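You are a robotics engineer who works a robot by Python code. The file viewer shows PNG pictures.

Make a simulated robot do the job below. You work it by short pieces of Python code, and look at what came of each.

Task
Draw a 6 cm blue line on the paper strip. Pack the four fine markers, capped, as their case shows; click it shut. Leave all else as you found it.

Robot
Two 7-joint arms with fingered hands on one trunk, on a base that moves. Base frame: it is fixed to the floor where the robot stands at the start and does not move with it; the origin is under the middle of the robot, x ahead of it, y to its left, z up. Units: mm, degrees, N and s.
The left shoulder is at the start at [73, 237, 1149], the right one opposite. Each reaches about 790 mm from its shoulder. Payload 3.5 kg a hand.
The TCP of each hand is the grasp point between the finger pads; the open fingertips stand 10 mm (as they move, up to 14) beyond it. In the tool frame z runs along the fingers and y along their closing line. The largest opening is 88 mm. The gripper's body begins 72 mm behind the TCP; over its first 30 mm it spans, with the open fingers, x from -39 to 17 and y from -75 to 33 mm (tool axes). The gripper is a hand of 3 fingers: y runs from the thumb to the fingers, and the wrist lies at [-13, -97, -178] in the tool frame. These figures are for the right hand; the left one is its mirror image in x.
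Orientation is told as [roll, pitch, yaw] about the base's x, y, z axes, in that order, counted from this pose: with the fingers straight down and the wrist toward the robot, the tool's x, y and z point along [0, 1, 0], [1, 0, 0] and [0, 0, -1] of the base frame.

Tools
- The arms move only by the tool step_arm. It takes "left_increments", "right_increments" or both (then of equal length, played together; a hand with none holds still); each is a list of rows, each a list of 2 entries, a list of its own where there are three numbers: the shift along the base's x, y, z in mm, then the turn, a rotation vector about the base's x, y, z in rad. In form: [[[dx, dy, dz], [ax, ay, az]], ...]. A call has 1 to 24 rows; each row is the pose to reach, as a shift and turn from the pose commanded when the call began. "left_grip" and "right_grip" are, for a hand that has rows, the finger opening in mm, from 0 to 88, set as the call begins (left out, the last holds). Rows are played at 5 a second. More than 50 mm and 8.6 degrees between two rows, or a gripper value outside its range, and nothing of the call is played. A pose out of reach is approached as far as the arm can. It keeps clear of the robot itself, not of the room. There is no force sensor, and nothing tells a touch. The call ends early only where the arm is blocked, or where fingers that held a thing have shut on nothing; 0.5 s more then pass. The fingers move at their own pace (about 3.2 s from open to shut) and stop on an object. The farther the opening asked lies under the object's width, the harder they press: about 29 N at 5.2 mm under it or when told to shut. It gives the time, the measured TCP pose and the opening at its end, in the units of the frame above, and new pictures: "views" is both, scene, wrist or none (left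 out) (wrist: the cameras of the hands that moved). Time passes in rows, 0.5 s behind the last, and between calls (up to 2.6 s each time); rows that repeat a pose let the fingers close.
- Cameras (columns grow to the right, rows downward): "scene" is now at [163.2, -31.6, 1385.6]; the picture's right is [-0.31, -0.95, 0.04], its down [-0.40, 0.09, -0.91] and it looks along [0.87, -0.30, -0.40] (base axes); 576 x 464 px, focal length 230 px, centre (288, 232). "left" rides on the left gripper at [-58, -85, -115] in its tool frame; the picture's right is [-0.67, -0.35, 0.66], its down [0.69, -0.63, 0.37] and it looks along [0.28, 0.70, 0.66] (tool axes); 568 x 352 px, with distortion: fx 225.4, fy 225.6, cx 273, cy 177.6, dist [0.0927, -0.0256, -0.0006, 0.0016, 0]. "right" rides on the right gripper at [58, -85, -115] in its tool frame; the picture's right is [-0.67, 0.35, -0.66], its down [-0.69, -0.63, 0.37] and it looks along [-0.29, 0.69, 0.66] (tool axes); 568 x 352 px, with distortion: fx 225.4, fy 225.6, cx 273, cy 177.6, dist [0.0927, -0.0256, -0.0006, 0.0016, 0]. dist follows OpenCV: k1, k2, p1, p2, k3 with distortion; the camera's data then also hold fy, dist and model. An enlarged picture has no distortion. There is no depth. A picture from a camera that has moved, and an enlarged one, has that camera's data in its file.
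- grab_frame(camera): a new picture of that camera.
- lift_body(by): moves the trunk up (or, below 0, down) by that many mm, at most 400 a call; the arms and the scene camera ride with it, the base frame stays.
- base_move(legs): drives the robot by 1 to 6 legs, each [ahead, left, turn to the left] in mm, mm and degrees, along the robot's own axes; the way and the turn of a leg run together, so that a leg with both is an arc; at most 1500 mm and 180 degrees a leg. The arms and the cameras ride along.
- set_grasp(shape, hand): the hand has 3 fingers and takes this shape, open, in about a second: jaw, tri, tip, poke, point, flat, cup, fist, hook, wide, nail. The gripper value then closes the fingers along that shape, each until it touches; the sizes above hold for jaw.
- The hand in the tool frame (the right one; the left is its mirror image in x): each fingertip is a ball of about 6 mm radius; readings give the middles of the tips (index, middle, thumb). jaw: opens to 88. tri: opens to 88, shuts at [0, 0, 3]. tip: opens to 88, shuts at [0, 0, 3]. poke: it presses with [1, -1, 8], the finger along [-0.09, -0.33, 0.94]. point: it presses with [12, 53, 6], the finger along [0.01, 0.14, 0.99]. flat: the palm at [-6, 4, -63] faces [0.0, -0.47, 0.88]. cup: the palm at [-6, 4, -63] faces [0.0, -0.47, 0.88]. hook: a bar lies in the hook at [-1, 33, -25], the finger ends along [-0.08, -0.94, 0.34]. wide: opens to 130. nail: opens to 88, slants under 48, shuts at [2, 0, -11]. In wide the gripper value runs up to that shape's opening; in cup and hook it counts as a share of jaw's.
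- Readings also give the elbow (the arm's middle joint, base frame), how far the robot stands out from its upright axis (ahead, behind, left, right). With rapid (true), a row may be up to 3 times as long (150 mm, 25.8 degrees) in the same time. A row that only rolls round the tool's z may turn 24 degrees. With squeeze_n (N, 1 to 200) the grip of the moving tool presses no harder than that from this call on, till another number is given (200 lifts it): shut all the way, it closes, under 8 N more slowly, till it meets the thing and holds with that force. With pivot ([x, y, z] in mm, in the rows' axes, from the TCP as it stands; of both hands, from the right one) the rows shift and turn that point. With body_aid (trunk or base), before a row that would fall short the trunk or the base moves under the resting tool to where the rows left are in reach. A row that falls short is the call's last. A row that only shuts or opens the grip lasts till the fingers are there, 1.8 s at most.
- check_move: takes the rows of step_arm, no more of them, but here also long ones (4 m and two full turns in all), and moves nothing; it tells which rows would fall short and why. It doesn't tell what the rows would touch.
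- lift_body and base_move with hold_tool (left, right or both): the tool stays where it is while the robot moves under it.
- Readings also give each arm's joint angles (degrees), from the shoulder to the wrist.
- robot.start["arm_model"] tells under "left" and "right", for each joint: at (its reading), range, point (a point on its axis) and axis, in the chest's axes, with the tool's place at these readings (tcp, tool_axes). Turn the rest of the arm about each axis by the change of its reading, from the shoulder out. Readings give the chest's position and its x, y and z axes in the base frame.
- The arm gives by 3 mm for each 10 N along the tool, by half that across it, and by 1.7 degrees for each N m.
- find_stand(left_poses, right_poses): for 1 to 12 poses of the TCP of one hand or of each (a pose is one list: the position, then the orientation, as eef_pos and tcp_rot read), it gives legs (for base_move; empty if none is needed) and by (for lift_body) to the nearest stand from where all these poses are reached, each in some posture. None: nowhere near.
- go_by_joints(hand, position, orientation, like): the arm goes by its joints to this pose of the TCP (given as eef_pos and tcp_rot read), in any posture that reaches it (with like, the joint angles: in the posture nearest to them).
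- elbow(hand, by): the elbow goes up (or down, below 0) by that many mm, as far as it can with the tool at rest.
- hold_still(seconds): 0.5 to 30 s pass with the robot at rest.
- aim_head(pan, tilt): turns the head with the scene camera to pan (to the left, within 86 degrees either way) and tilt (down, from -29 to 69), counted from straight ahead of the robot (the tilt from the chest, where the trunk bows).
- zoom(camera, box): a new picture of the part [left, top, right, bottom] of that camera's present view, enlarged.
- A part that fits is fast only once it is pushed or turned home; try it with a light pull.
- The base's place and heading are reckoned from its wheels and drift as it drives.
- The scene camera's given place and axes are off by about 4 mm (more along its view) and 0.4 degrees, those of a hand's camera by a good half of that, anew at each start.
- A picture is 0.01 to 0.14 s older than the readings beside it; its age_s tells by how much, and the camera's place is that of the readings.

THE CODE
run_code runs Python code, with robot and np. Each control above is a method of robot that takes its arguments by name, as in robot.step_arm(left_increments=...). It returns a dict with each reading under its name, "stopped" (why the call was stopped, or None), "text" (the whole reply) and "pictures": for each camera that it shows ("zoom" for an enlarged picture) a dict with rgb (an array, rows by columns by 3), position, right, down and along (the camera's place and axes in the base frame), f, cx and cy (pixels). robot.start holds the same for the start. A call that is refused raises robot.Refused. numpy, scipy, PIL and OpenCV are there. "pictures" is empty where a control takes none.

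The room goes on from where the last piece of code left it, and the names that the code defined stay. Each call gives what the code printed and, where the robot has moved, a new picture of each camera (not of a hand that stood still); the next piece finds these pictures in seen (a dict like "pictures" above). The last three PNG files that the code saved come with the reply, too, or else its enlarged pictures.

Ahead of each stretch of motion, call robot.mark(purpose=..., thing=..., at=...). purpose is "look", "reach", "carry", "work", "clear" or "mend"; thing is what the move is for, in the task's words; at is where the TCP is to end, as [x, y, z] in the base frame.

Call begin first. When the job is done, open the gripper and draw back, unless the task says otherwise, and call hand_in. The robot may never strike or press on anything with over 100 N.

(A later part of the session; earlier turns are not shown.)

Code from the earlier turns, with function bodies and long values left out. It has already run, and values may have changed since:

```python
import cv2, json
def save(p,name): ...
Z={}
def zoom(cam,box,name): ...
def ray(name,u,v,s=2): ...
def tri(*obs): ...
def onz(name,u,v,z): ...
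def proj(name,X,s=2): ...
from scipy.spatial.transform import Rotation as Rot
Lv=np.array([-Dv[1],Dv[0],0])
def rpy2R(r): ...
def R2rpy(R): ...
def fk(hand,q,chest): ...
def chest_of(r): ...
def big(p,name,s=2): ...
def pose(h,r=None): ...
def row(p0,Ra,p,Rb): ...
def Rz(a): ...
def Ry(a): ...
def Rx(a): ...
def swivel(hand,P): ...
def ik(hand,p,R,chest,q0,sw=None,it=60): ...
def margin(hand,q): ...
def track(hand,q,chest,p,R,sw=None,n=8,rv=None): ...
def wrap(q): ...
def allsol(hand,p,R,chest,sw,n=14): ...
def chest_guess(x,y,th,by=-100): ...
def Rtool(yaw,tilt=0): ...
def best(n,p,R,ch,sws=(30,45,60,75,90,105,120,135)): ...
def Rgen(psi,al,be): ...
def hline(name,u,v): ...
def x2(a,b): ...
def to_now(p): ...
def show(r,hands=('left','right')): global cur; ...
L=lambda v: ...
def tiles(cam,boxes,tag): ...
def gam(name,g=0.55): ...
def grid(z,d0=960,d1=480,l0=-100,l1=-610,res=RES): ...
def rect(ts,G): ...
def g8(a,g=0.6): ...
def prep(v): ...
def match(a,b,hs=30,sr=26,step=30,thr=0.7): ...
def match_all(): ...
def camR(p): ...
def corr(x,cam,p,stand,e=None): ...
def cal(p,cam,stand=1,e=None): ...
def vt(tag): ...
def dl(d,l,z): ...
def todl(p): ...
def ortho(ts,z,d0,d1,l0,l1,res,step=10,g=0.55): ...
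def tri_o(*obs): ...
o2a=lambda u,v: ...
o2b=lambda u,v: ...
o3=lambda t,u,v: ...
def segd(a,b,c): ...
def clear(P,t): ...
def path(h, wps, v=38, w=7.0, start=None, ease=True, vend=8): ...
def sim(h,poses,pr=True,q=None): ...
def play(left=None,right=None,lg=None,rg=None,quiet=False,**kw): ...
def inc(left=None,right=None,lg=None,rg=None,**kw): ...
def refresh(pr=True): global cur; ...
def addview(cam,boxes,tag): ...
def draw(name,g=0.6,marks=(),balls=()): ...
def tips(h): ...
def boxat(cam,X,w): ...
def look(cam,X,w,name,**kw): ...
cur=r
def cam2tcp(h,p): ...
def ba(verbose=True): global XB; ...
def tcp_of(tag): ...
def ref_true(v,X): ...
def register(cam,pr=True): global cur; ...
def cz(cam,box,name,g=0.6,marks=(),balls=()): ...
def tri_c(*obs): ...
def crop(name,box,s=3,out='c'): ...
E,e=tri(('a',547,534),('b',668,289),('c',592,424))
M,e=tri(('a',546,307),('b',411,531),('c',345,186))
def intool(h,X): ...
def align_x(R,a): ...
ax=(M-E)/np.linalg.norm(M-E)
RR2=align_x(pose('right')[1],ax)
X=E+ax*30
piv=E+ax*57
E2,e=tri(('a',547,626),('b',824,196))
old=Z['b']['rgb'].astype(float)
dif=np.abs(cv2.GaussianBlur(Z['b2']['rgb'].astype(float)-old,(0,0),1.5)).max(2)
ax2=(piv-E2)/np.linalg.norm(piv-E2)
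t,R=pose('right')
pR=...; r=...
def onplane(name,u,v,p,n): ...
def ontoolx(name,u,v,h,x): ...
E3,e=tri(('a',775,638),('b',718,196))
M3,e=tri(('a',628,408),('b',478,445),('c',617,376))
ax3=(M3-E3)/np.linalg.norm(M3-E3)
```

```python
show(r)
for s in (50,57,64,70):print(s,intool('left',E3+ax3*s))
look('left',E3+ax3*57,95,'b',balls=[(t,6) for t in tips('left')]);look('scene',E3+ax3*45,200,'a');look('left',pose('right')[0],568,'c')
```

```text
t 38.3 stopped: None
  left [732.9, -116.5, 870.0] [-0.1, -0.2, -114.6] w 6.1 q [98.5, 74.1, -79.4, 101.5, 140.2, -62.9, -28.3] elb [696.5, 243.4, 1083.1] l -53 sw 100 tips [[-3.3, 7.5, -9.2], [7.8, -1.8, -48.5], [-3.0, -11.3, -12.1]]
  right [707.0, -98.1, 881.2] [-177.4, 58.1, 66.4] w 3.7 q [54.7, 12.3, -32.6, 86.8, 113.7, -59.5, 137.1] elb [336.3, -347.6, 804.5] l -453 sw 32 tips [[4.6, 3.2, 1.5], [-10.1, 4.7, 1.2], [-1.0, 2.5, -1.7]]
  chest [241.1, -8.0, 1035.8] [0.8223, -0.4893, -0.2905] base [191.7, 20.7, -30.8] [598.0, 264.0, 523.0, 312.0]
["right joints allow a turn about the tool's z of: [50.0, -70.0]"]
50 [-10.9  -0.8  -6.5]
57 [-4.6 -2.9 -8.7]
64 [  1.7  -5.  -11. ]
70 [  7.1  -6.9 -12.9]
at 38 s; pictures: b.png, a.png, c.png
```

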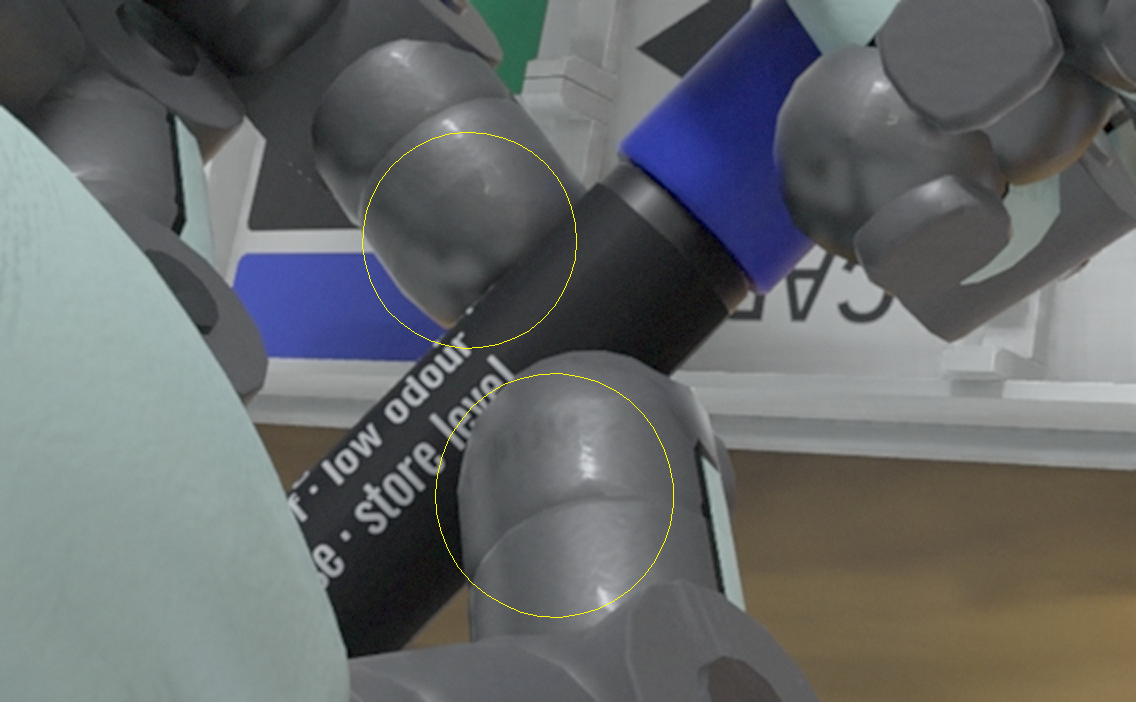

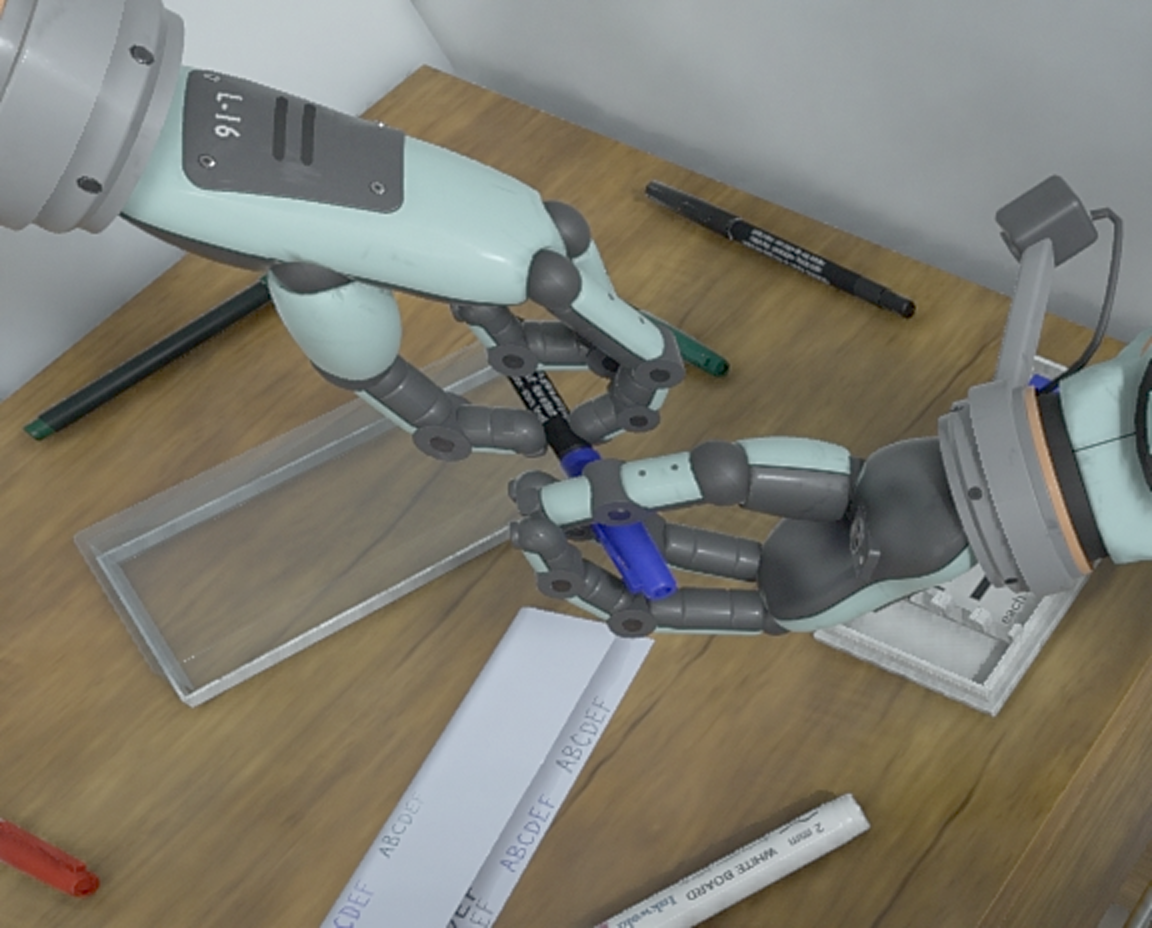

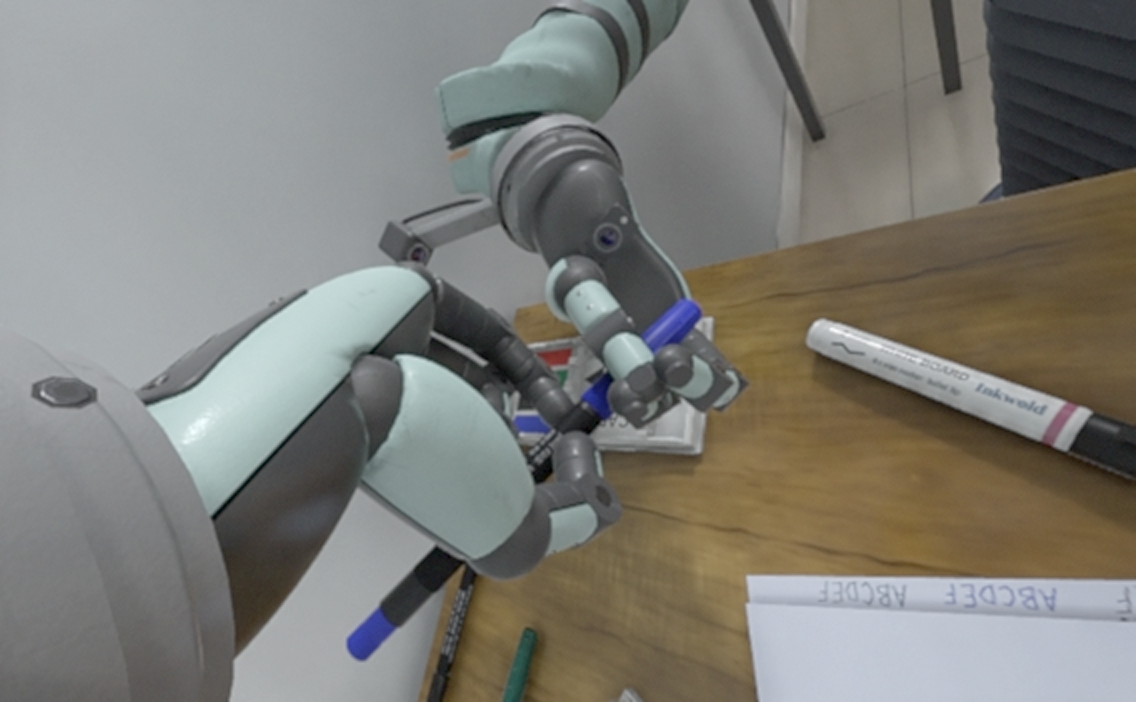

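```python
robot.mark(purpose='mend',thing='cap of the blue marker',at=L(pose('right')[0]))
r=inc(right=[[0,0,0]],rg=30);show(r,['left'])
TL=register('left');TR=register('right');TS=register('scene')
look('scene',X,110,'a');look('left',X,220,'b');look('right',X+ax*30,330,'c')
```

```text
t 39.8 stopped: None
  right [706.9, -99.9, 882.0] [-177.4, 58.1, 66.3] w 29.2 q [54.7, 12.4, -32.5, 86.9, 113.8, -59.6, 137.1] elb [336.3, -347.6, 804.5] l -453 sw 32 tips [[5.8, 21.5, 2.9], [-10.4, 19.8, 3.1], [0.0, -21.7, 3.2]]
  chest [241.0, -8.0, 1035.8] [0.8223, -0.4893, -0.2905] base [191.7, 20.7, -30.8] [598.0, 264.0, 524.0, 312.0]
["right joints allow a turn about the tool's z of: [50.0, -70.0]"]
t 39.8 stopped: None
  left [733.0, -115.9, 869.8] [-0.1, -0.2, -114.6] w 5.9 q [98.4, 74.2, -79.4, 101.5, 140.3, -62.9, -28.4] elb [697.7, 241.8, 1084.2] l -55 sw 100 tips [[-3.1, 7.5, -11.1], [7.8, -1.8, -48.5], [-1.9, -10.5, -12.0]]
  chest [241.0, -8.0, 1035.8] [0.8223, -0.4893, -0.2905] base [191.7, 20.7, -30.8] [598.0, 264.0, 524.0, 312.0]
["right joints allow a turn about the tool's z of: [50.0, -70.0]"]
left reg n 530 e [-0.78  1.26  0.07  0.01  0.02 -0.01] res 0.04
  tcp [ 731.4 -113.4  869.2] dl [ 626.2 -394.6  869.2] [  -0.    -0.1 -114.8]
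right reg n 378 e [-1.43 -0.46 -1.89  0.06  0.06  0.04] res 0.06
  tcp [705.5 -98.1 881. ] dl [ 608.5 -370.2  881. ] [-177.4   58.2   66.3]
scene reg n 1135 e [-0.56  0.47 -0.07 -0.01 -0.02 -0.02] res 0.04
at 40 s; pictures: scene, right, a.png, b.png, c.png
```

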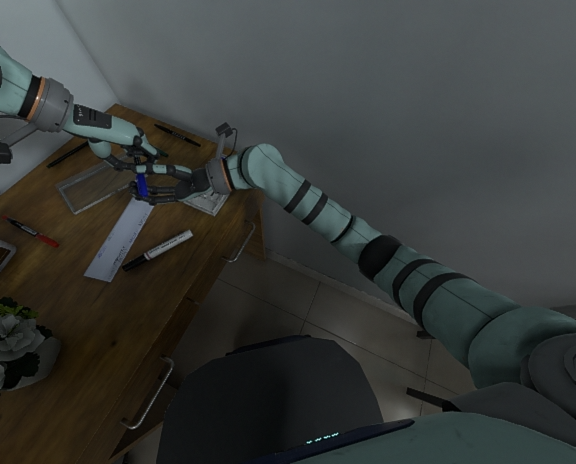

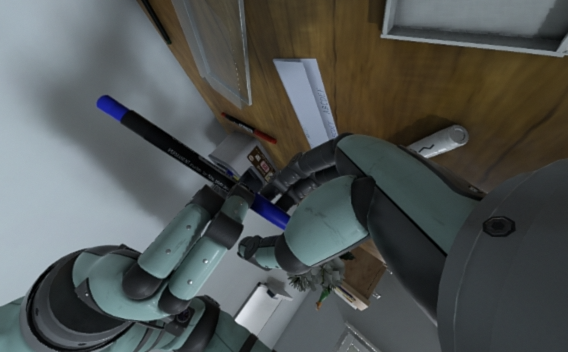

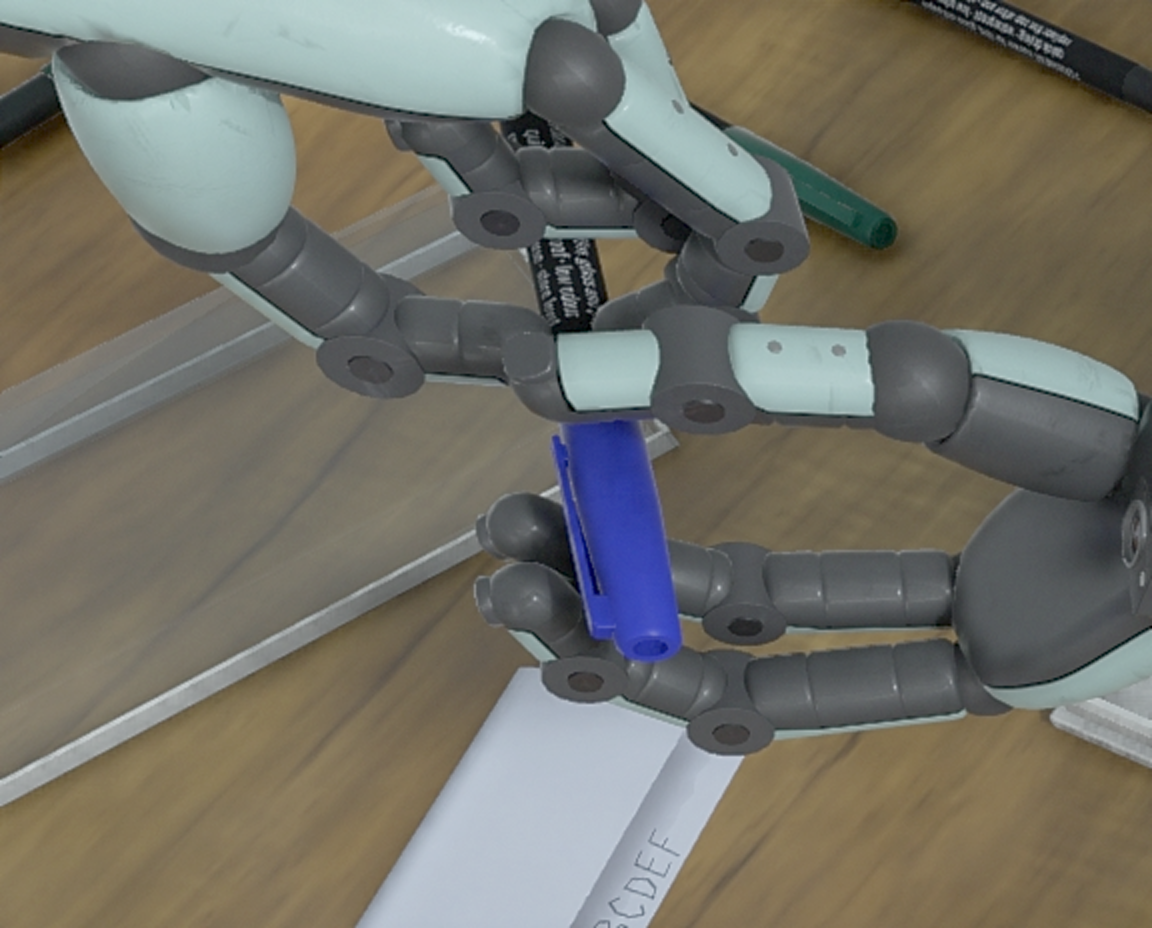

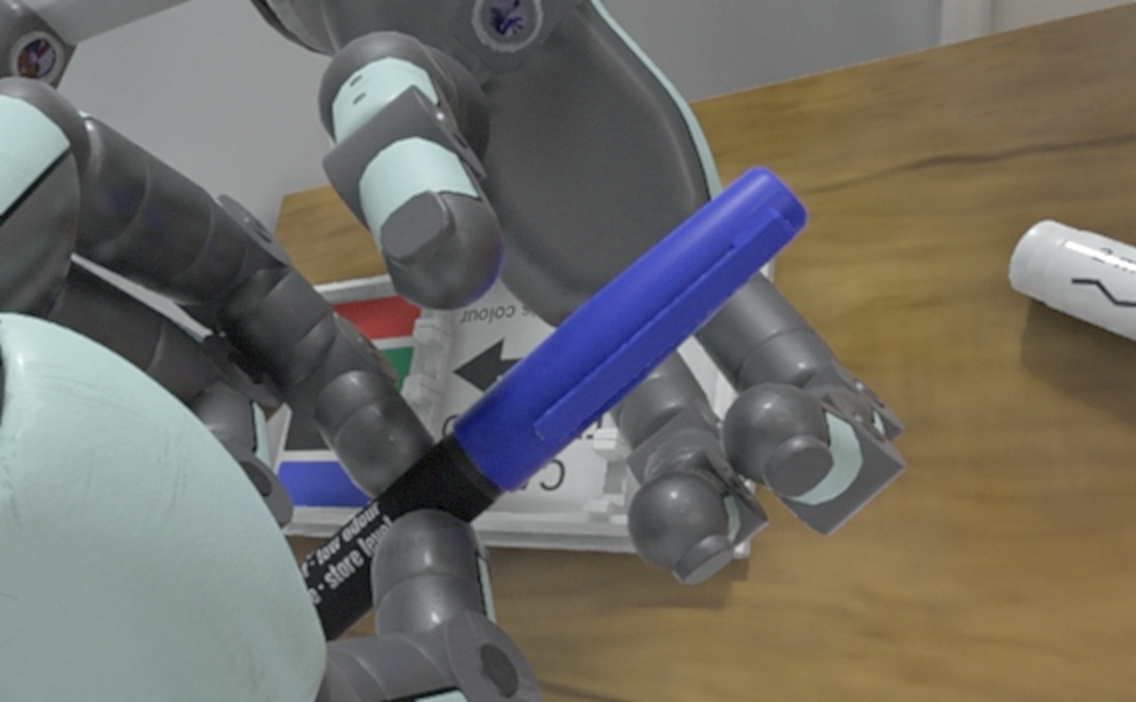

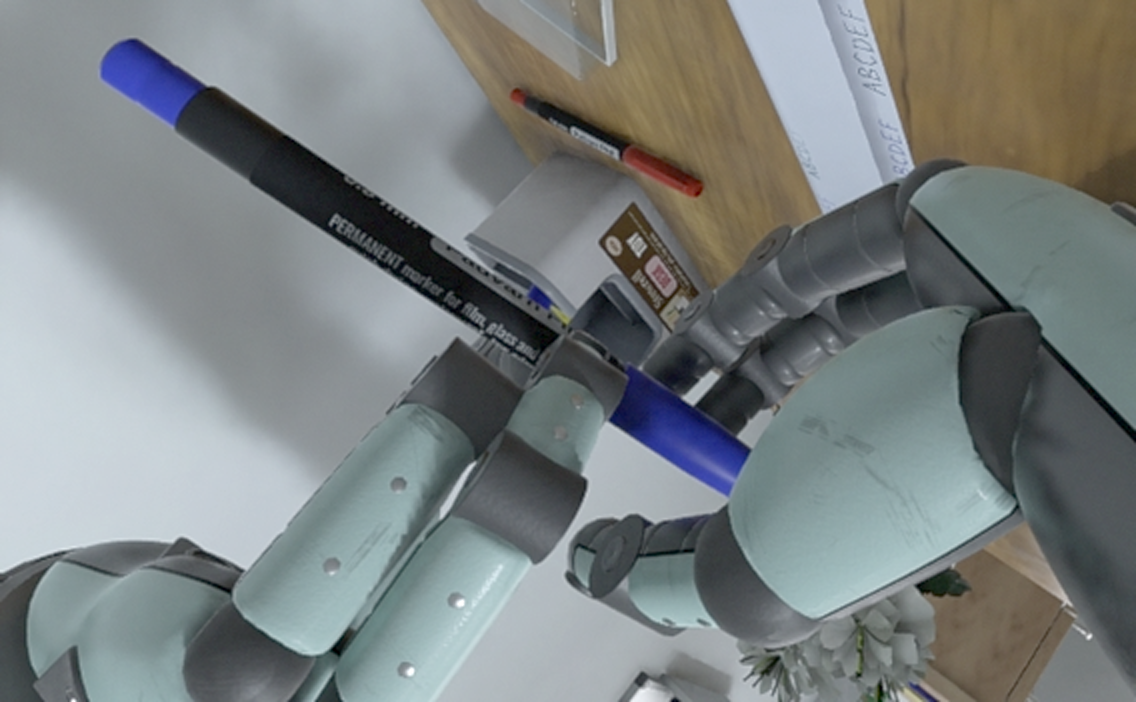

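```python
E4,e=tri(('a',649,646),('b',783,196));print(E4,e,intool('left',E4),intool('right',E4))
c,d=ray('c',116,56);pv=pose('left')[0]+pose('left')[1]@np.array([-2.5,-1.5,-11]);ax4=(pv-E4)/np.linalg.norm(pv-E4);print(np.linalg.norm(pv-E4),proj('c',E4+ax4*143))
El=intool('left',E4);al=pose('left')[1].T@ax4;print(al)
def axv(A,Ev): return np.array([np.cos(np.radians(A))*np.cos(np.radians(Ev)),np.sin(np.radians(A))*np.cos(np.radians(Ev)),np.sin(np.radians(Ev))])
def Rfromz(z,roll,yref):
    y=yref-z*(yref@z);y/=np.linalg.norm(y);R=np.c_[np.cross(y,z),y,z];return R@Rz(roll)
def rot_to(a,b):
    v=np.cross(a,b);return Rot.from_rotvec(v/max(np.linalg.norm(v),1e-9)*np.arctan2(np.linalg.norm(v),a@b)).as_matrix()
for C in [np.array([690,-130,880.])]:
 for A,Ev in [(65,30),(50,30),(65,50),(85,50)]:
    a=axv(A,Ev);print('==',C,A,Ev)
    RRn=Rfromz(a,0,np.array([0,0,-1.]));q=sim('right',path('right',[(C,RRn)]));P=fk('right',q,chest_of(cur))[2];print('      elb/wr',todl(P[3]),todl(P[5]))
    RLn=Rgen(A-90,Ev,0)@rot_to(al,np.array([1.,0,0]));pL=C-a*33-RLn@El
    q=sim('left',path('left',[(pL,RLn)]))
    for roll in [-40,0,40]:
        R2=Rfromz(-a,roll,np.array([0,0,1.]));print('   roll',roll,end=' ');sim('left',path('left',[(C+a*60,R2)],start=(pL,RLn)),q=q)
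```

```text
[677.6 -90.8 871.2] [0.1 0.1] [-58.3   2.   -1.9] [-28.1   5.9 -10.3]
56.66727302394943 [89.9 75.4]
[ 1.  -0.1 -0.2]
== [ 690. -130.  880.] 65 30
sim 3 rows; end q [ 53.  17. -31.  89. 118. -64. 136.] sw 35.0 min margin/obst/sw/wall [ 36. 241.  32.  52.]
      elb/wr [ 147.8 -466.6  805.6] [ 421.8 -518.3  875. ]
sim 16 rows; end q [ 130.   56. -108.  124.   99.  -99.  122.] sw 122.0 min margin/obst/sw/wall [ 17.  72. 101. 206.]
   roll -40 sim 16 rows; end q [ 33.  80. -28. 116.  -4.  26.  99.] sw 89.0 min margin/obst/sw/wall [  7.  15.  89. 224.]
   roll 0 sim 19 rows; end q [ 49.  76. -42. 100. -14.  63.  56.] sw 89.0 min margin/obst/sw/wall [  5.  -9.  89. 223.]
   roll 40 sim 23 rows; end q [ 68.  73. -58.  86. -32.  94.  18.] sw 93.0 min margin/obst/sw/wall [  4.  17.  93. 223.]
== [ 690. -130.  880.] 50 30
sim 5 rows; end q [ 47.  18. -33. 101.  91. -47. 151.] sw 33.0 min margin/obst/sw/wall [ 21. 234.  32.  80.]
      elb/wr [ 122.8 -450.7  785.5] [ 394.9 -472.7  875. ]
sim 14 rows; end q [ 125.   62. -103.  127.   89.  -92.  105.] sw 117.0 min margin/obst/sw/wall [ 17.  72. 101. 206.]
   roll -40 sim 16 rows; end q [ 48.  76. -38. 100. 187. -52. -51.] sw 87.0 min margin/obst/sw/wall [-23.  -0.  87. 217.]
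   roll 0 sim 19 rows; end q [ 57.  64. -40.  82. 197. -90. -68.] sw 79.0 min margin/obst/sw/wall [-33. -20.  79. 217.]
   roll 40 sim 23 rows; end q [ 108.   60. -121.   67.  -23.  129.  -24.] sw 133.0 min margin/obst/sw/wall [  2.  66. 108. 217.]
== [ 690. -130.  880.] 65 50
sim 6 rows; end q [ 47.   5. -22.  78. 134. -70. 115.] sw 18.0 min margin/obst/sw/wall [ 28. 234.  18.  61.]
      elb/wr [ 165.3 -407.3  775.1] [ 432.2 -509.1  806. ]
sim 16 rows; end q [ 138.   41. -116.  115.  113. -109.  121.] sw 134.0 min margin/obst/sw/wall [ 19.  73. 101. 195.]
   roll -40 sim 16 rows; end q [ 68.  94. -58. 123. 157. -16. -35.] sw 101.0 min margin/obst/sw/wall [  7.  80. 101. 201.]
   roll 0 sim 19 rows; end q [ 73.  86. -62. 106. 186. -52. -77.] sw 98.0 min margin/obst/sw/wall [-22.  70.  98. 201.]
   roll 40 sim 23 rows; end q [ 89.  77. -74.  92. 193. -86. -94.] sw 99.0 min margin/obst/sw/wall [-29.  61.  99. 201.]
== [ 690. -130.  880.] 85 50
sim 7 rows; end q [ 61.   5. -25.  55. 157. -98. 119.] sw 26.0 min margin/obst/sw/wall [  7. 235.  26.  17.]
      elb/wr [ 216.3 -442.9  825.9] [ 480.8 -553.2  806. ]
sim 19 rows; end q [ 142.   32. -123.  104.  131. -110.  129.] sw 144.0 min margin/obst/sw/wall [ 22.  73. 101. 152.]
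   roll -40 sim 16 rows; end q [100. 100. -95. 140.   0. -23. 133.] sw 110.0 min margin/obst/sw/wall [  1.  55. 110. 159.]
   roll 0 sim 19 rows; end q [ 84.  97. -79. 126.  16.  19.  62.] sw 108.0 min margin/obst/sw/wall [  2.  72. 108. 159.]
   roll 40 sim 23 rows; end q [ 147.   72. -158.  110.   23.   65.    3.] sw 143.0 min margin/obst/sw/wall [-15. 103. 111. 158.]
at 40 s; pictures: none, as the robot has not moved
```

```python
def sim2(h,q,s,e_,n=6):
    ch=chest_of(cur);rv=Rot.from_matrix(e_[1]@s[1].T).as_rotvec();o=[];trav=0
    for i in range(1,n+1):
        u=i/n;p=s[0]+(e_[0]-s[0])*u;R=cv2.Rodrigues(rv*u)[0]@s[1]
        q2,e,P=ik(h,p,R,ch,q,it=25);trav+=np.linalg.norm(q2-q);q=q2;cam=p+R@np.array([-58 if h=='left' else 58,-85,-115])
        o.append([margin(h,q) if e<1 else -99,clear(P,p),swivel(h,P),min(P[3]@Lv-72,P[5]@Lv-55,cam@Lv-25)+625,min(-q[5],170+q[5]),min(P[5][2]-50,cam[2]-20)-765])
    return q,trav,np.array(o).min(0)
qL=np.array(cur['left_joint angles']);qR=np.array(cur['right_joint angles'])
res=[]
for C in [np.array([700,-140,880.])]:
 for A in [25,40,55]:
  for Ev in [10,20,30]:
    a=axv(A,Ev);RLn=Rgen(A-90,Ev,0)@rot_to(al,np.array([1.,0,0]));pL=C-a*33-RLn@El
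    q1,t1,o1=sim2('left',qL,pose('left'),(pL,RLn))
    for ro in [-60,-40,-20,0,20]:
        RRn=Rfromz(a,ro,np.array([0,0,-1.]));q2,t2,o2=sim2('right',qR,pose('right'),(C,RRn))
        if min(o1[0],o2[0])>12 and min(o1[4],o2[4])>22:res.append((t1+t2,A,Ev,ro,q1.round(),o1.round(),q2.round(),o2.round()))
res.sort(key=lambda a:a[0])
for a in res[:12]:print(round(a[0]),*a[1:])
C1=np.array([700,-140,880.]);a1=axv(50,25);RL1=Rgen(-40,25,0)@rot_to(al,np.array([1.,0,0]));pL1=C1-a1*33-RL1@El;RR1=Rfromz(a1,0,np.array([0,0,-1.]))
qL1=sim2('left',qL,pose('left'),(pL1,RL1))[0];qR1=sim2('right',qR,pose('right'),(C1,RR1))[0]
res=[]
for C in [np.array([700,-140,900.]),np.array([730,-140,930.]),np.array([690,-180,930.])]:
 for A in [35,50,65,85]:
  for Ev in [45,55,65,75]:
    a=axv(A,Ev);bl=[];br=[]
    for ro in [-90,-70,-50,-30,0]:
        q1,t1,o1=sim2('left',qL1,(pL1,RL1),(C+a*60,Rfromz(-a,ro,np.array([0,0,1.]))))
        if o1[0]>12 and o1[4]>25 and o1[1]>30:bl.append((t1,ro,q1.round(),o1.round()))
    for ro in [-30,0,30]:
        q2,t2,o2=sim2('right',qR1,(C1,RR1),(C,Rfromz(a,ro,np.array([0,0,-1.]))))
        if o2[0]>12 and o2[4]>25 and o2[3]>25 and o2[5]>-10:br.append((t2,ro,q2.round(),o2.round()))
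    if bl and br:
        bl=min(bl,key=lambda a:a[0]);br=min(br,key=lambda a:a[0]);res.append((bl[0]+br[0],C,A,Ev,*bl[1:],*br[1:]))
res.sort(key=lambda a:a[0]);print()
for a in res[:25]:print(round(a[0]),*a[1:])
```

```text
192 55 30 0 [ 126.   59. -105.  123.   92.  -93.  109.] [ 20.  82. 104. 233.  51. 187.] [ 50.  18. -31.  95. 104. -53. 142.] [ 30. 237.  32.  68.  53.  56.]
194 55 30 20 [ 126.   59. -105.  123.   92.  -93.  109.] [ 20.  82. 104. 233.  51. 187.] [ 55.  18. -32.  86. 125. -65. 149.] [ 23. 239.  32.  40.  61.  56.]
199 55 20 0 [ 122.   66. -101.  125.   86.  -83.  106.] [ 19.  81. 103. 243.  48. 196.] [ 56.  23. -36.  98.  98. -56. 157.] [ 15. 238.  33.  61.  56.  62.]
214 55 30 -20 [ 126.   59. -105.  123.   92.  -93.  109.] [ 20.  82. 104. 233.  51. 187.] [ 45.  14. -30. 100.  83. -44. 135.] [ 36. 236.  28.  80.  44.  51.]
215 55 20 -20 [ 122.   66. -101.  125.   86.  -83.  106.] [ 19.  81. 103. 243.  48. 196.] [ 50.  20. -34. 104.  75. -51. 152.] [ 20. 237.  33.  80.  50.  62.]
231 55 10 -40 [118.  71. -99. 126.  81. -73. 104.] [ 18.  79. 103. 247.  46. 200.] [ 50.  19. -36. 109.  53. -55. 153.] [ 19. 236.  34.  82.  52.  67.]
233 40 30 -20 [ 121.   65. -100.  125.   83.  -83.   90.] [ 19.  80. 103. 245.  50. 187.] [ 37.   7. -31. 108.  48. -42. 157.] [ 15. 234.  17.  88.  42.  51.]
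233 55 20 -40 [ 122.   66. -101.  125.   86.  -83.  106.] [ 19.  81. 103. 243.  48. 196.] [ 43.  14. -32. 106.  56. -45. 140.] [ 32. 236.  27.  84.  45.  61.]
237 55 30 -40 [ 126.   59. -105.  123.   92.  -93.  109.] [ 20.  82. 104. 233.  51. 187.] [ 38.   9. -30. 102.  66. -35. 122.] [ 32. 235.  20.  85.  35.  33.]
246 55 10 -60 [118.  71. -99. 126.  81. -73. 104.] [ 18.  79. 103. 247.  46. 200.] [ 42.  13. -34. 109.  37. -45. 134.] [ 33. 235.  26.  85.  45.  66.]
252 40 10 -60 [115.  74. -97. 123.  82. -60.  80.] [ 21.  77. 103. 243.  46. 200.] [ 38.   6. -38. 113.   9. -54. 156.] [ 14. 224.  18.  92.  49.  70.]
253 55 20 -60 [ 122.   66. -101.  125.   86.  -83.  106.] [ 19.  81. 103. 243.  48. 196.] [ 37.   8. -31. 106.  42. -33. 120.] [ 31. 234.  18.  87.  33.  39.]

115 [ 690. -180.  930.] 50 45 -90 [107.  87. -85. 118. 109. -31.  69.] [ 20. 101. 103. 249.  31. 220.] 0 [ 45.  15. -23.  98. 113. -49. 131.] [ 19. 266.  26.  46.  47.  58.]
118 [ 690. -180.  930.] 50 55 -90 [114.  84. -86. 119. 103. -43.  80.] [ 20. 106. 103. 247.  43. 220.] 0 [ 42.   7. -19.  92. 124. -52. 116.] [ 22. 265.  16.  48.  47.  25.]
124 [ 690. -180.  930.] 50 65 -90 [119.  79. -87. 119. 102. -55.  87.] [ 20. 110. 104. 244.  55. 218.] 0 [ 40.  -0. -15.  85. 135. -59. 104.] [ 23. 265.   7.  53.  46.  -5.]
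124 [ 690. -180.  930.] 65 45 -90 [110.  89. -86. 130.  75. -40. 118.] [ 14. 106. 104. 248.  40. 219.] -30 [ 43.  11. -20.  95. 114. -48. 104.] [ 23. 265.  21.  53.  45.  44.]
124 [ 690. -180.  930.] 65 65 -90 [124.  78. -90. 125.  92. -65. 116.] [ 19. 111. 107. 238.  65. 217.] 0 [ 49.   4. -16.  74. 150. -76. 111.] [ 14. 268.  14.  32.  49.  -5.]
125 [ 690. -180.  930.] 65 55 -90 [117.  84. -87. 128.  85. -53. 116.] [ 16. 110. 104. 245.  53. 218.] -30 [ 40.   3. -16.  90. 123. -52.  94.] [ 25. 265.  10.  55.  44.  14.]
131 [ 730. -140.  930.] 65 45 -90 [109.  96. -89. 125.  88. -32.  95.] [ 18. 108. 104. 252.  32. 219.] 0 [ 58.   9. -23.  75. 132. -66. 123.] [ 23. 263.  25.  32.  50.  58.]
132 [ 730. -140.  930.] 65 55 -90 [116.  92. -89. 124.  92. -47.  99.] [ 19. 109. 104. 249.  47. 218.] 0 [ 56.   3. -19.  69. 140. -70. 114.] [ 24. 263.  18.  41.  49.  25.]
133 [ 700. -140.  900.] 65 55 -90 [112.  92. -90. 131.  80. -47. 111.] [ 13. 108. 105. 251.  47. 213.] 0 [ 49.   4. -21.  75. 140. -70. 112.] [ 24. 261.  18.  53.  49.  -5.]
134 [ 700. -140.  900.] 65 45 -90 [105.  96. -89. 132.  70. -32. 112.] [ 12. 106. 106. 254.  32. 214.] 0 [ 51.  10. -25.  81. 132. -66. 121.] [ 23. 262.  25.  44.  50.  28.]
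136 [ 700. -140.  900.] 50 55 -90 [110.  91. -89. 122. 103. -37.  71.] [ 19. 106. 105. 252.  37. 215.] 0 [ 40.   2. -21.  87. 123. -52. 109.] [ 23. 253.  11.  78.  45.  -5.]
136 [ 730. -140.  930.] 65 65 -90 [122.  86. -90. 122.  96. -60. 103.] [ 20. 110. 104. 246.  60. 217.] 0 [ 55.  -3. -15.  62. 149. -76. 106.] [ 15. 262.  10.  53.  49.  -5.]
138 [ 700. -140.  900.] 50 45 -90 [103.  93. -87. 120. 116. -26.  54.] [ 19. 104. 105. 254.  26. 215.] 0 [ 43.   9. -27.  93. 111. -46. 125.] [ 20. 256.  22.  78.  45.  28.]
142 [ 730. -140.  930.] 50 55 -90 [112.  90. -87. 114. 116. -42.  61.] [ 20. 108. 103. 250.  42. 220.] 0 [ 47.   0. -20.  82. 122. -51. 111.] [ 23. 260.  12.  69.  45.  25.]
142 [ 690. -180.  930.] 35 45 -90 [101.  81. -77. 105. 142. -42.  33.] [ 21.  86.  99. 249.  42. 222.] 0 [ 39.  13. -27. 107.  80. -32. 147.] [ 16. 263.  23.  75.  32.  58.]
142 [ 730. -140.  930.] 50 45 -90 [104.  92. -84. 112. 129. -33.  46.] [ 20. 104. 103. 252.  33. 220.] 0 [ 50.   8. -25.  89. 110. -46. 128.] [ 19. 260.  23.  66.  46.  58.]
146 [ 690. -180.  930.] 35 55 -90 [109.  80. -81. 108. 129. -46.  45.] [ 21.  96. 101. 248.  46. 221.] 0 [ 36.   5. -23. 101. 104. -33. 116.] [ 19. 263.  13.  75.  33.  25.]
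146 [ 730. -140.  930.] 50 65 -90 [118.  86. -88. 115. 109. -52.  72.] [ 20. 110. 103. 248.  52. 218.] 0 [ 46.  -7. -14.  75. 134. -58.  98.] [ 16. 256.   2.  72.  45.  -5.]
150 [ 690. -180.  930.] 35 65 -90 [115.  78. -84. 110. 119. -52.  56.] [ 21. 104. 102. 247.  52. 219.] 30 [ 42.   2. -17.  83. 143. -64. 118.] [ 21. 266.  10.  52.  48.  -8.]
165 [ 700. -140.  900.] 35 55 -90 [105.  86. -83. 111. 133. -42.  35.] [ 20.  97. 103. 253.  42. 216.] 30 [ 41.   2. -22.  85. 131. -55. 124.] [ 22. 252.  13.  74.  47.  -9.]
166 [ 700. -140.  900.] 35 45 -90 [ 96.  86. -79. 107. 148. -41.  21.] [ 16.  88. 102. 254.  41. 217.] 30 [ 43.   9. -27.  92. 118. -48. 141.] [ 18. 255.  22.  74.  47.  23.]
169 [ 730. -140.  930.] 35 55 -90 [107.  84. -82. 102. 141. -50.  32.] [ 21.  98. 101. 251.  50. 221.] 30 [ 48.   1. -21.  81. 130. -54. 126.] [ 21. 260.  13.  67.  48.  21.]
174 [ 730. -140.  930.] 35 65 -90 [113.  83. -84. 106. 128. -53.  42.] [ 21. 105. 101. 250.  53. 219.] 30 [ 48.  -5. -16.  72. 142. -64. 113.] [ 18. 257.   5.  67.  48.  -8.]
at 40 s; pictures: none, as the robot has not moved
```

```python
def dual(WL,WR,v=25,w=6.0,vend=6):
    KL=[pose('left')]+list(WL);KR=[pose('right')]+list(WR)
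    cost=lambda a,b:max(np.linalg.norm(b[0]-a[0])/v,np.degrees(Rot.from_matrix(b[1]@a[1].T).magnitude())/w,1e-6)
    c=[max(cost(KL[i],KL[i+1]),cost(KR[i],KR[i+1])) for i in range(len(WL))];S=np.r_[0,np.cumsum(c)];n=max(1,int(np.ceil(S[-1])))
    while True:
        i=np.arange(n);sp=np.minimum(1,np.minimum(0.3+0.35*i,vend/v+0.3*(n-1-i)))
        if sp.sum()>=S[-1]-1e-6:break
        n+=1
    out=[[],[]]
    for s in np.cumsum(sp)/sp.sum()*S[-1]:
        k=min(np.searchsorted(S,s)-1,len(c)-1);u=(s-S[k])/c[k]
        for o,K in zip(out,(KL,KR)):
            a,b=K[k],K[k+1];o.append((a[0]+(b[0]-a[0])*u,Rot.from_rotvec(Rot.from_matrix(b[1]@a[1].T).as_rotvec()*u).as_matrix()@a[1]))
    return out
def chk(left=None,right=None):
    a={}
    for h,ps in (('left',left),('right',right)):
        if ps:a[h+'_increments']=[row(*pose(h),*q) for q in ps]
    t=robot.check_move(**a)['text'].split('\n');print([l for l in t if 'fingertips' not in l]);return t[0].startswith('every')
C1=np.array([705,-140,885.]);a1=axv(55,28);RL1=Rgen(-35,28,0)@rot_to(al,np.array([1.,0,0]));pL1=C1-a1*33-RL1@El;RR1=Rfromz(a1,-5,np.array([0,0,-1.]))
tl,Rl=pose('left');tr,Rr=pose('right')
def slerp(Ra,Rb,u): return Rot.from_rotvec(Rot.from_matrix(Rb@Ra.T).as_rotvec()*u).as_matrix()@Ra
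PL,PR=dual([(tl+ax4*15,Rl),(pL1+a1*30,RL1)],[(tr-ax4*40,Rr),(C1-a1*30,RR1)])
for (p,R),(p2,R2) in zip(PL,PR):print(R2.T@(p+R@El-p2),end=' ')
print();sim('left',PL);sim('right',PR);chk(PL,PR)
```

```text
[-18.6   4.8  -8.7] [ 2.   2.5 -5.2] [24.6 -0.4 -1. ] [20.3 -1.1 -0.3] [16.4 -1.7  0.4] [13.2 -2.3  1.2] [10.4 -2.8  2. ] [ 8.1 -3.2  3.1] [ 6.2 -3.5  4.3] [ 4.7 -3.6  5.9] [ 3.6 -3.5  7.9] [ 2.7 -3.3 10.2] [ 2.  -2.9 12.9] [ 1.4 -2.3 16.2] [ 0.9 -1.5 19.9] [ 0.4 -0.8 23.4] [ 0.1 -0.3 25.9] [ 0. -0. 27.] 
sim 18 rows; end q [ 126.   67. -103.  124.   91.  -90.  102.] sw 116.0 min margin/obst/sw/wall [ 20.  69. 100. 195.]
sim 18 rows; end q [ 48.  20. -30.  98. 101. -53. 141.] sw 35.0 min margin/obst/sw/wall [ 31. 213.  32.  59.]
['every row is in reach']
at 40 s; pictures: scene
```

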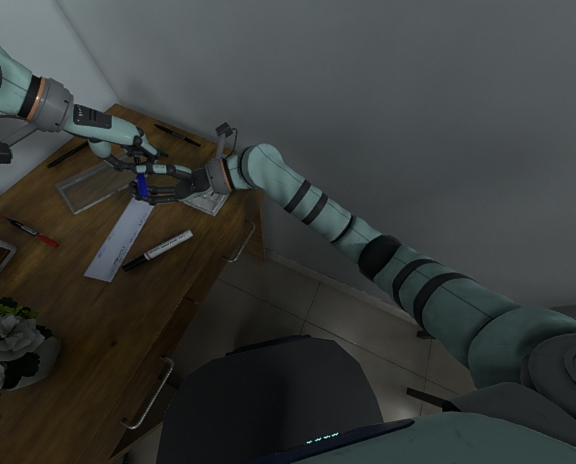

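```python
am=(ax4+a1)/np.linalg.norm(ax4+a1)
PL,PR=dual([(tl+ax4*15,Rl),((tl+ax4*15+pL1+a1*25)/2+am*14,slerp(Rl,RL1,.5)),(pL1+a1*25,RL1)],[(tr-ax4*40,Rr),((tr-ax4*40+C1-a1*25)/2-am*8,slerp(Rr,RR1,.5)),(C1-a1*25,RR1)],v=20)
for (p,R),(p2,R2) in zip(PL,PR):print(R2.T@(p+R@El-p2),end=' ')
robot.mark(purpose='reach',thing='cap of the blue marker',at=L(C1))
r=play(left=PL,right=PR)
def reg3(pr=True):
    global TL,TR,TS
    TL=register('left',pr);TR=register('right',pr);TS=register('scene',pr)
reg3();t,R=pose('left');X=t+R@El
look('scene',X,130,'a',marks=[X]);look('left',X,260,'b',marks=[X]);look('right',X,200,'c',marks=[X])
```

```text
[-20.4   5.   -9. ] [-3.7  3.1 -6.2] [22.1  0.2 -1.8] [23.7 -0.9  0.9] [21.7 -1.7  3.2] [20.2 -2.4  5.6] [19.3 -2.9  8.2] [18.8 -3.4 10.9] [18.8 -3.6 13.9] [19.  -3.7 17.1] [15.5 -3.6 15.9] [12.4 -3.3 15. ] [ 9.5 -2.9 14.6] [ 6.9 -2.4 14.5] [ 4.4 -1.6 15. ] [ 2.2 -0.9 15.8] [ 0.7 -0.3 16.5] [-0.  0. 17.] t 43.8 stopped: None
  left [735.6, -105.5, 900.1] [19.3, 1.5, -38.5] w 5.9 q [127.0, 66.0, -103.0, 123.6, 92.4, -90.6, 102.1] elb [682.7, 184.8, 1175.4] l -102 sw 116 tips [[-3.1, 7.5, -11.1], [7.8, -1.8, -48.5], [-1.9, -10.5, -12.0]]
  right [693.6, -158.6, 874.9] [170.8, 61.3, 44.3] w 29.2 q [48.8, 20.8, -31.3, 98.7, 99.6, -51.4, 142.8] elb [294.2, -383.6, 794.3] l -469 sw 36 tips [[5.8, 21.5, 2.9], [-10.4, 19.8, 3.1], [-1.3, -21.9, 2.8]]
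  chest [242.8, -9.5, 1033.7] [0.8221, -0.489, -0.2914] base [191.7, 20.7, -30.8] [580.0, 264.0, 465.0, 365.0]
["left joints allow a turn about the tool's z of: [120.0, -80.0]", "right joints allow a turn about the tool's z of: [60.0, -190.0]"]
left reg n 687 e [ 0.38  1.5   0.12 -0.32  0.05 -0.16] res 0.05
  tcp [ 734.6 -103.3  898.8] dl [ 633.2 -386.6  898.8] [ 19.    1.3 -38.6]
right reg n 585 e [-2.08  1.   -1.27  0.06  0.06  0.02] res 0.05
  tcp [ 691.9 -157.4  873.5] dl [ 572.5 -419.2  873.5] [170.8  61.4  44.4]
scene reg n 1175 e [-0.49  0.35 -0.03 -0.   -0.01 -0.02] res 0.04
at 44 s; pictures: scene, right, left, a.png, b.png, c.png
```

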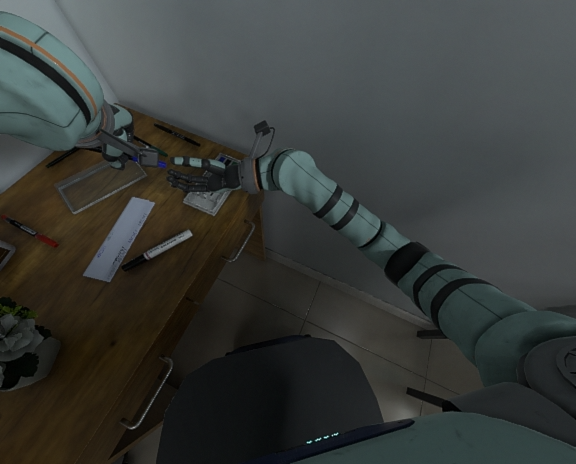

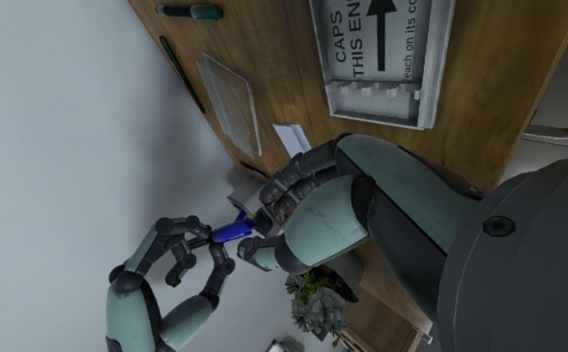

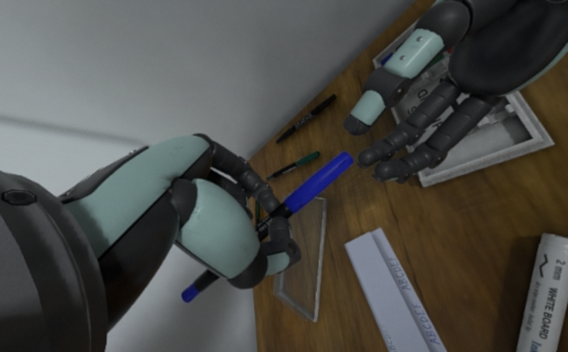

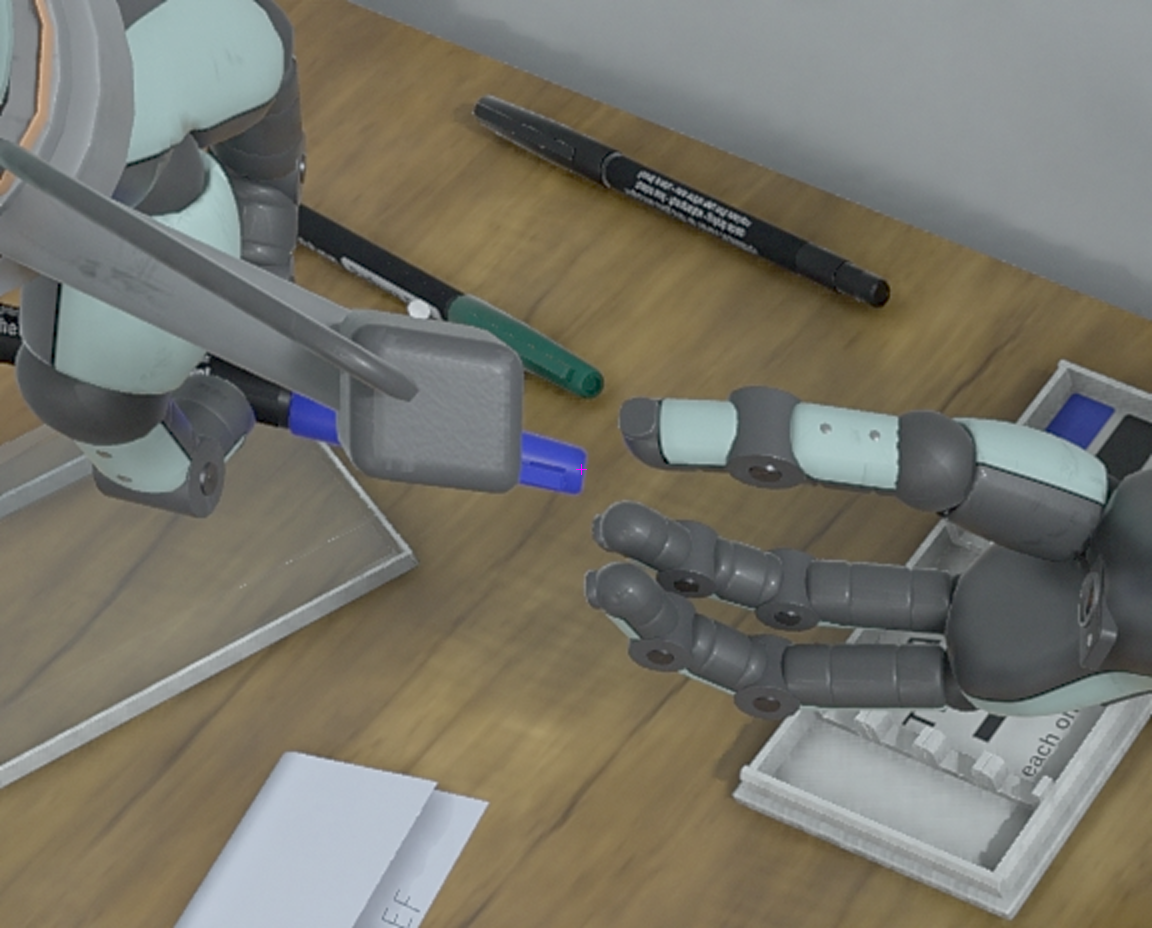

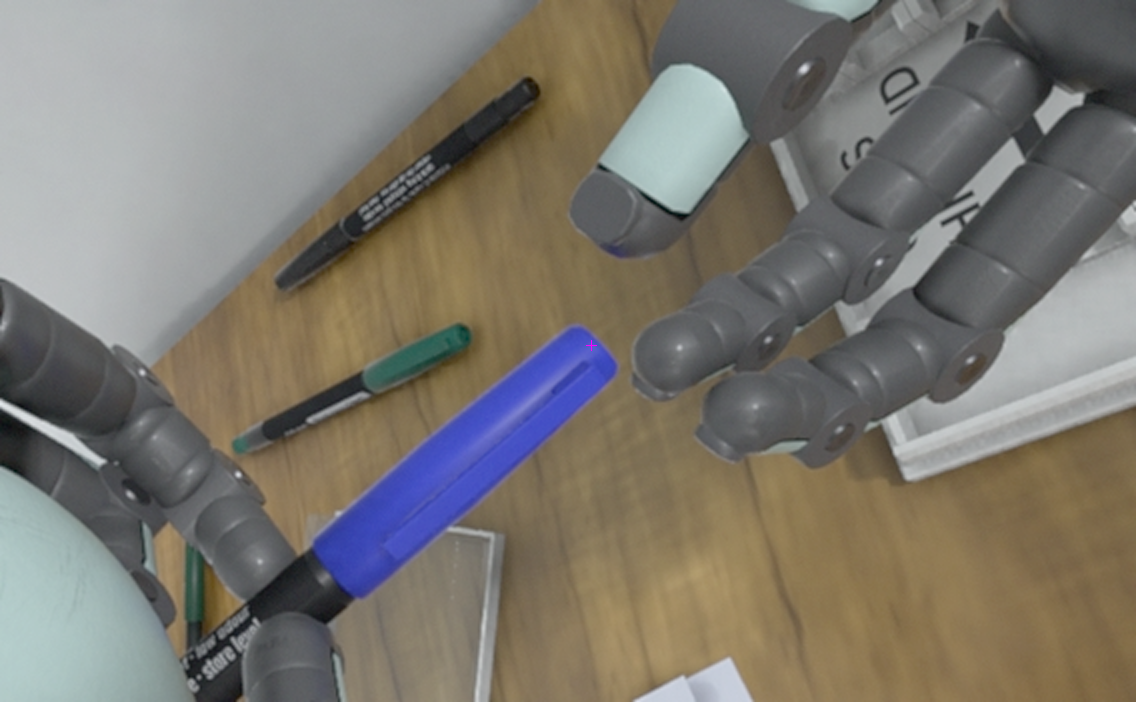

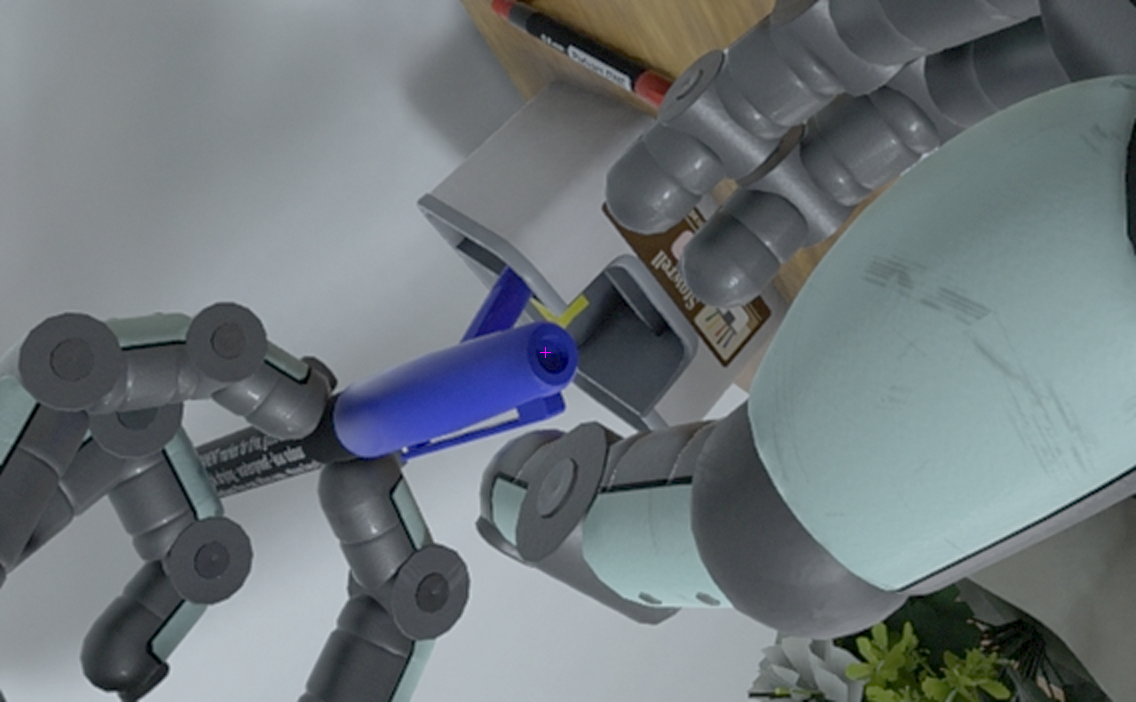

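```python
E,e=tri(('a',584,470),('b',598,347),('c',552,356));print(e,intool('right',E),intool('left',E))
M,e=tri(('a',292,414),('b',335,571),('c',362,425));print(e,intool('right',M),intool('left',M),np.linalg.norm(M-E))
K,e=tri(('b',592,372),('c',553,406));print('clip',e,intool('right',K))
for n,a,b in [('iDIP',(247,477),(227,341)),('iPIP',(143,370),(70,361))]:
    x,e=tri(('b',*a),('c',*b));print(n,intool('left',x),e)
for n,u,v in [('mDIP',209,560),('mPIP',137,415)]:print(n,ontoolx('c',u,v,'left',3))
look('left',pose('left')[0]+pose('left')[1]@np.array([80,-6,-25]),100,'d',marks=[E+(M-E)/np.linalg.norm(M-E)*143])
look('scene',E+(M-E)*2.2,130,'e',marks=[E+(M-E)/np.linalg.norm(M-E)*143])
```

```text
[0.4 0.2 0.2] [ 1.5 -1.  14.8] [-58.8   1.4  -2. ]
[1.4 0.6 1. ] [ 1.2  0.3 62.4] [-11.8  -1.9  -8.3] 47.57755547361405
clip [0.3 0.3] [-3.3 -4.1 18.3]
iDIP [ -8.1  21.1 -12.8] [0.6 0.6]
iPIP [ -9.5  35.1 -30.1] [0.2 0.2]
mDIP [  3.   -1.5 -33.6]
mPIP [  3.   21.1 -26.3]
at 44 s; pictures: d.png, e.png
```

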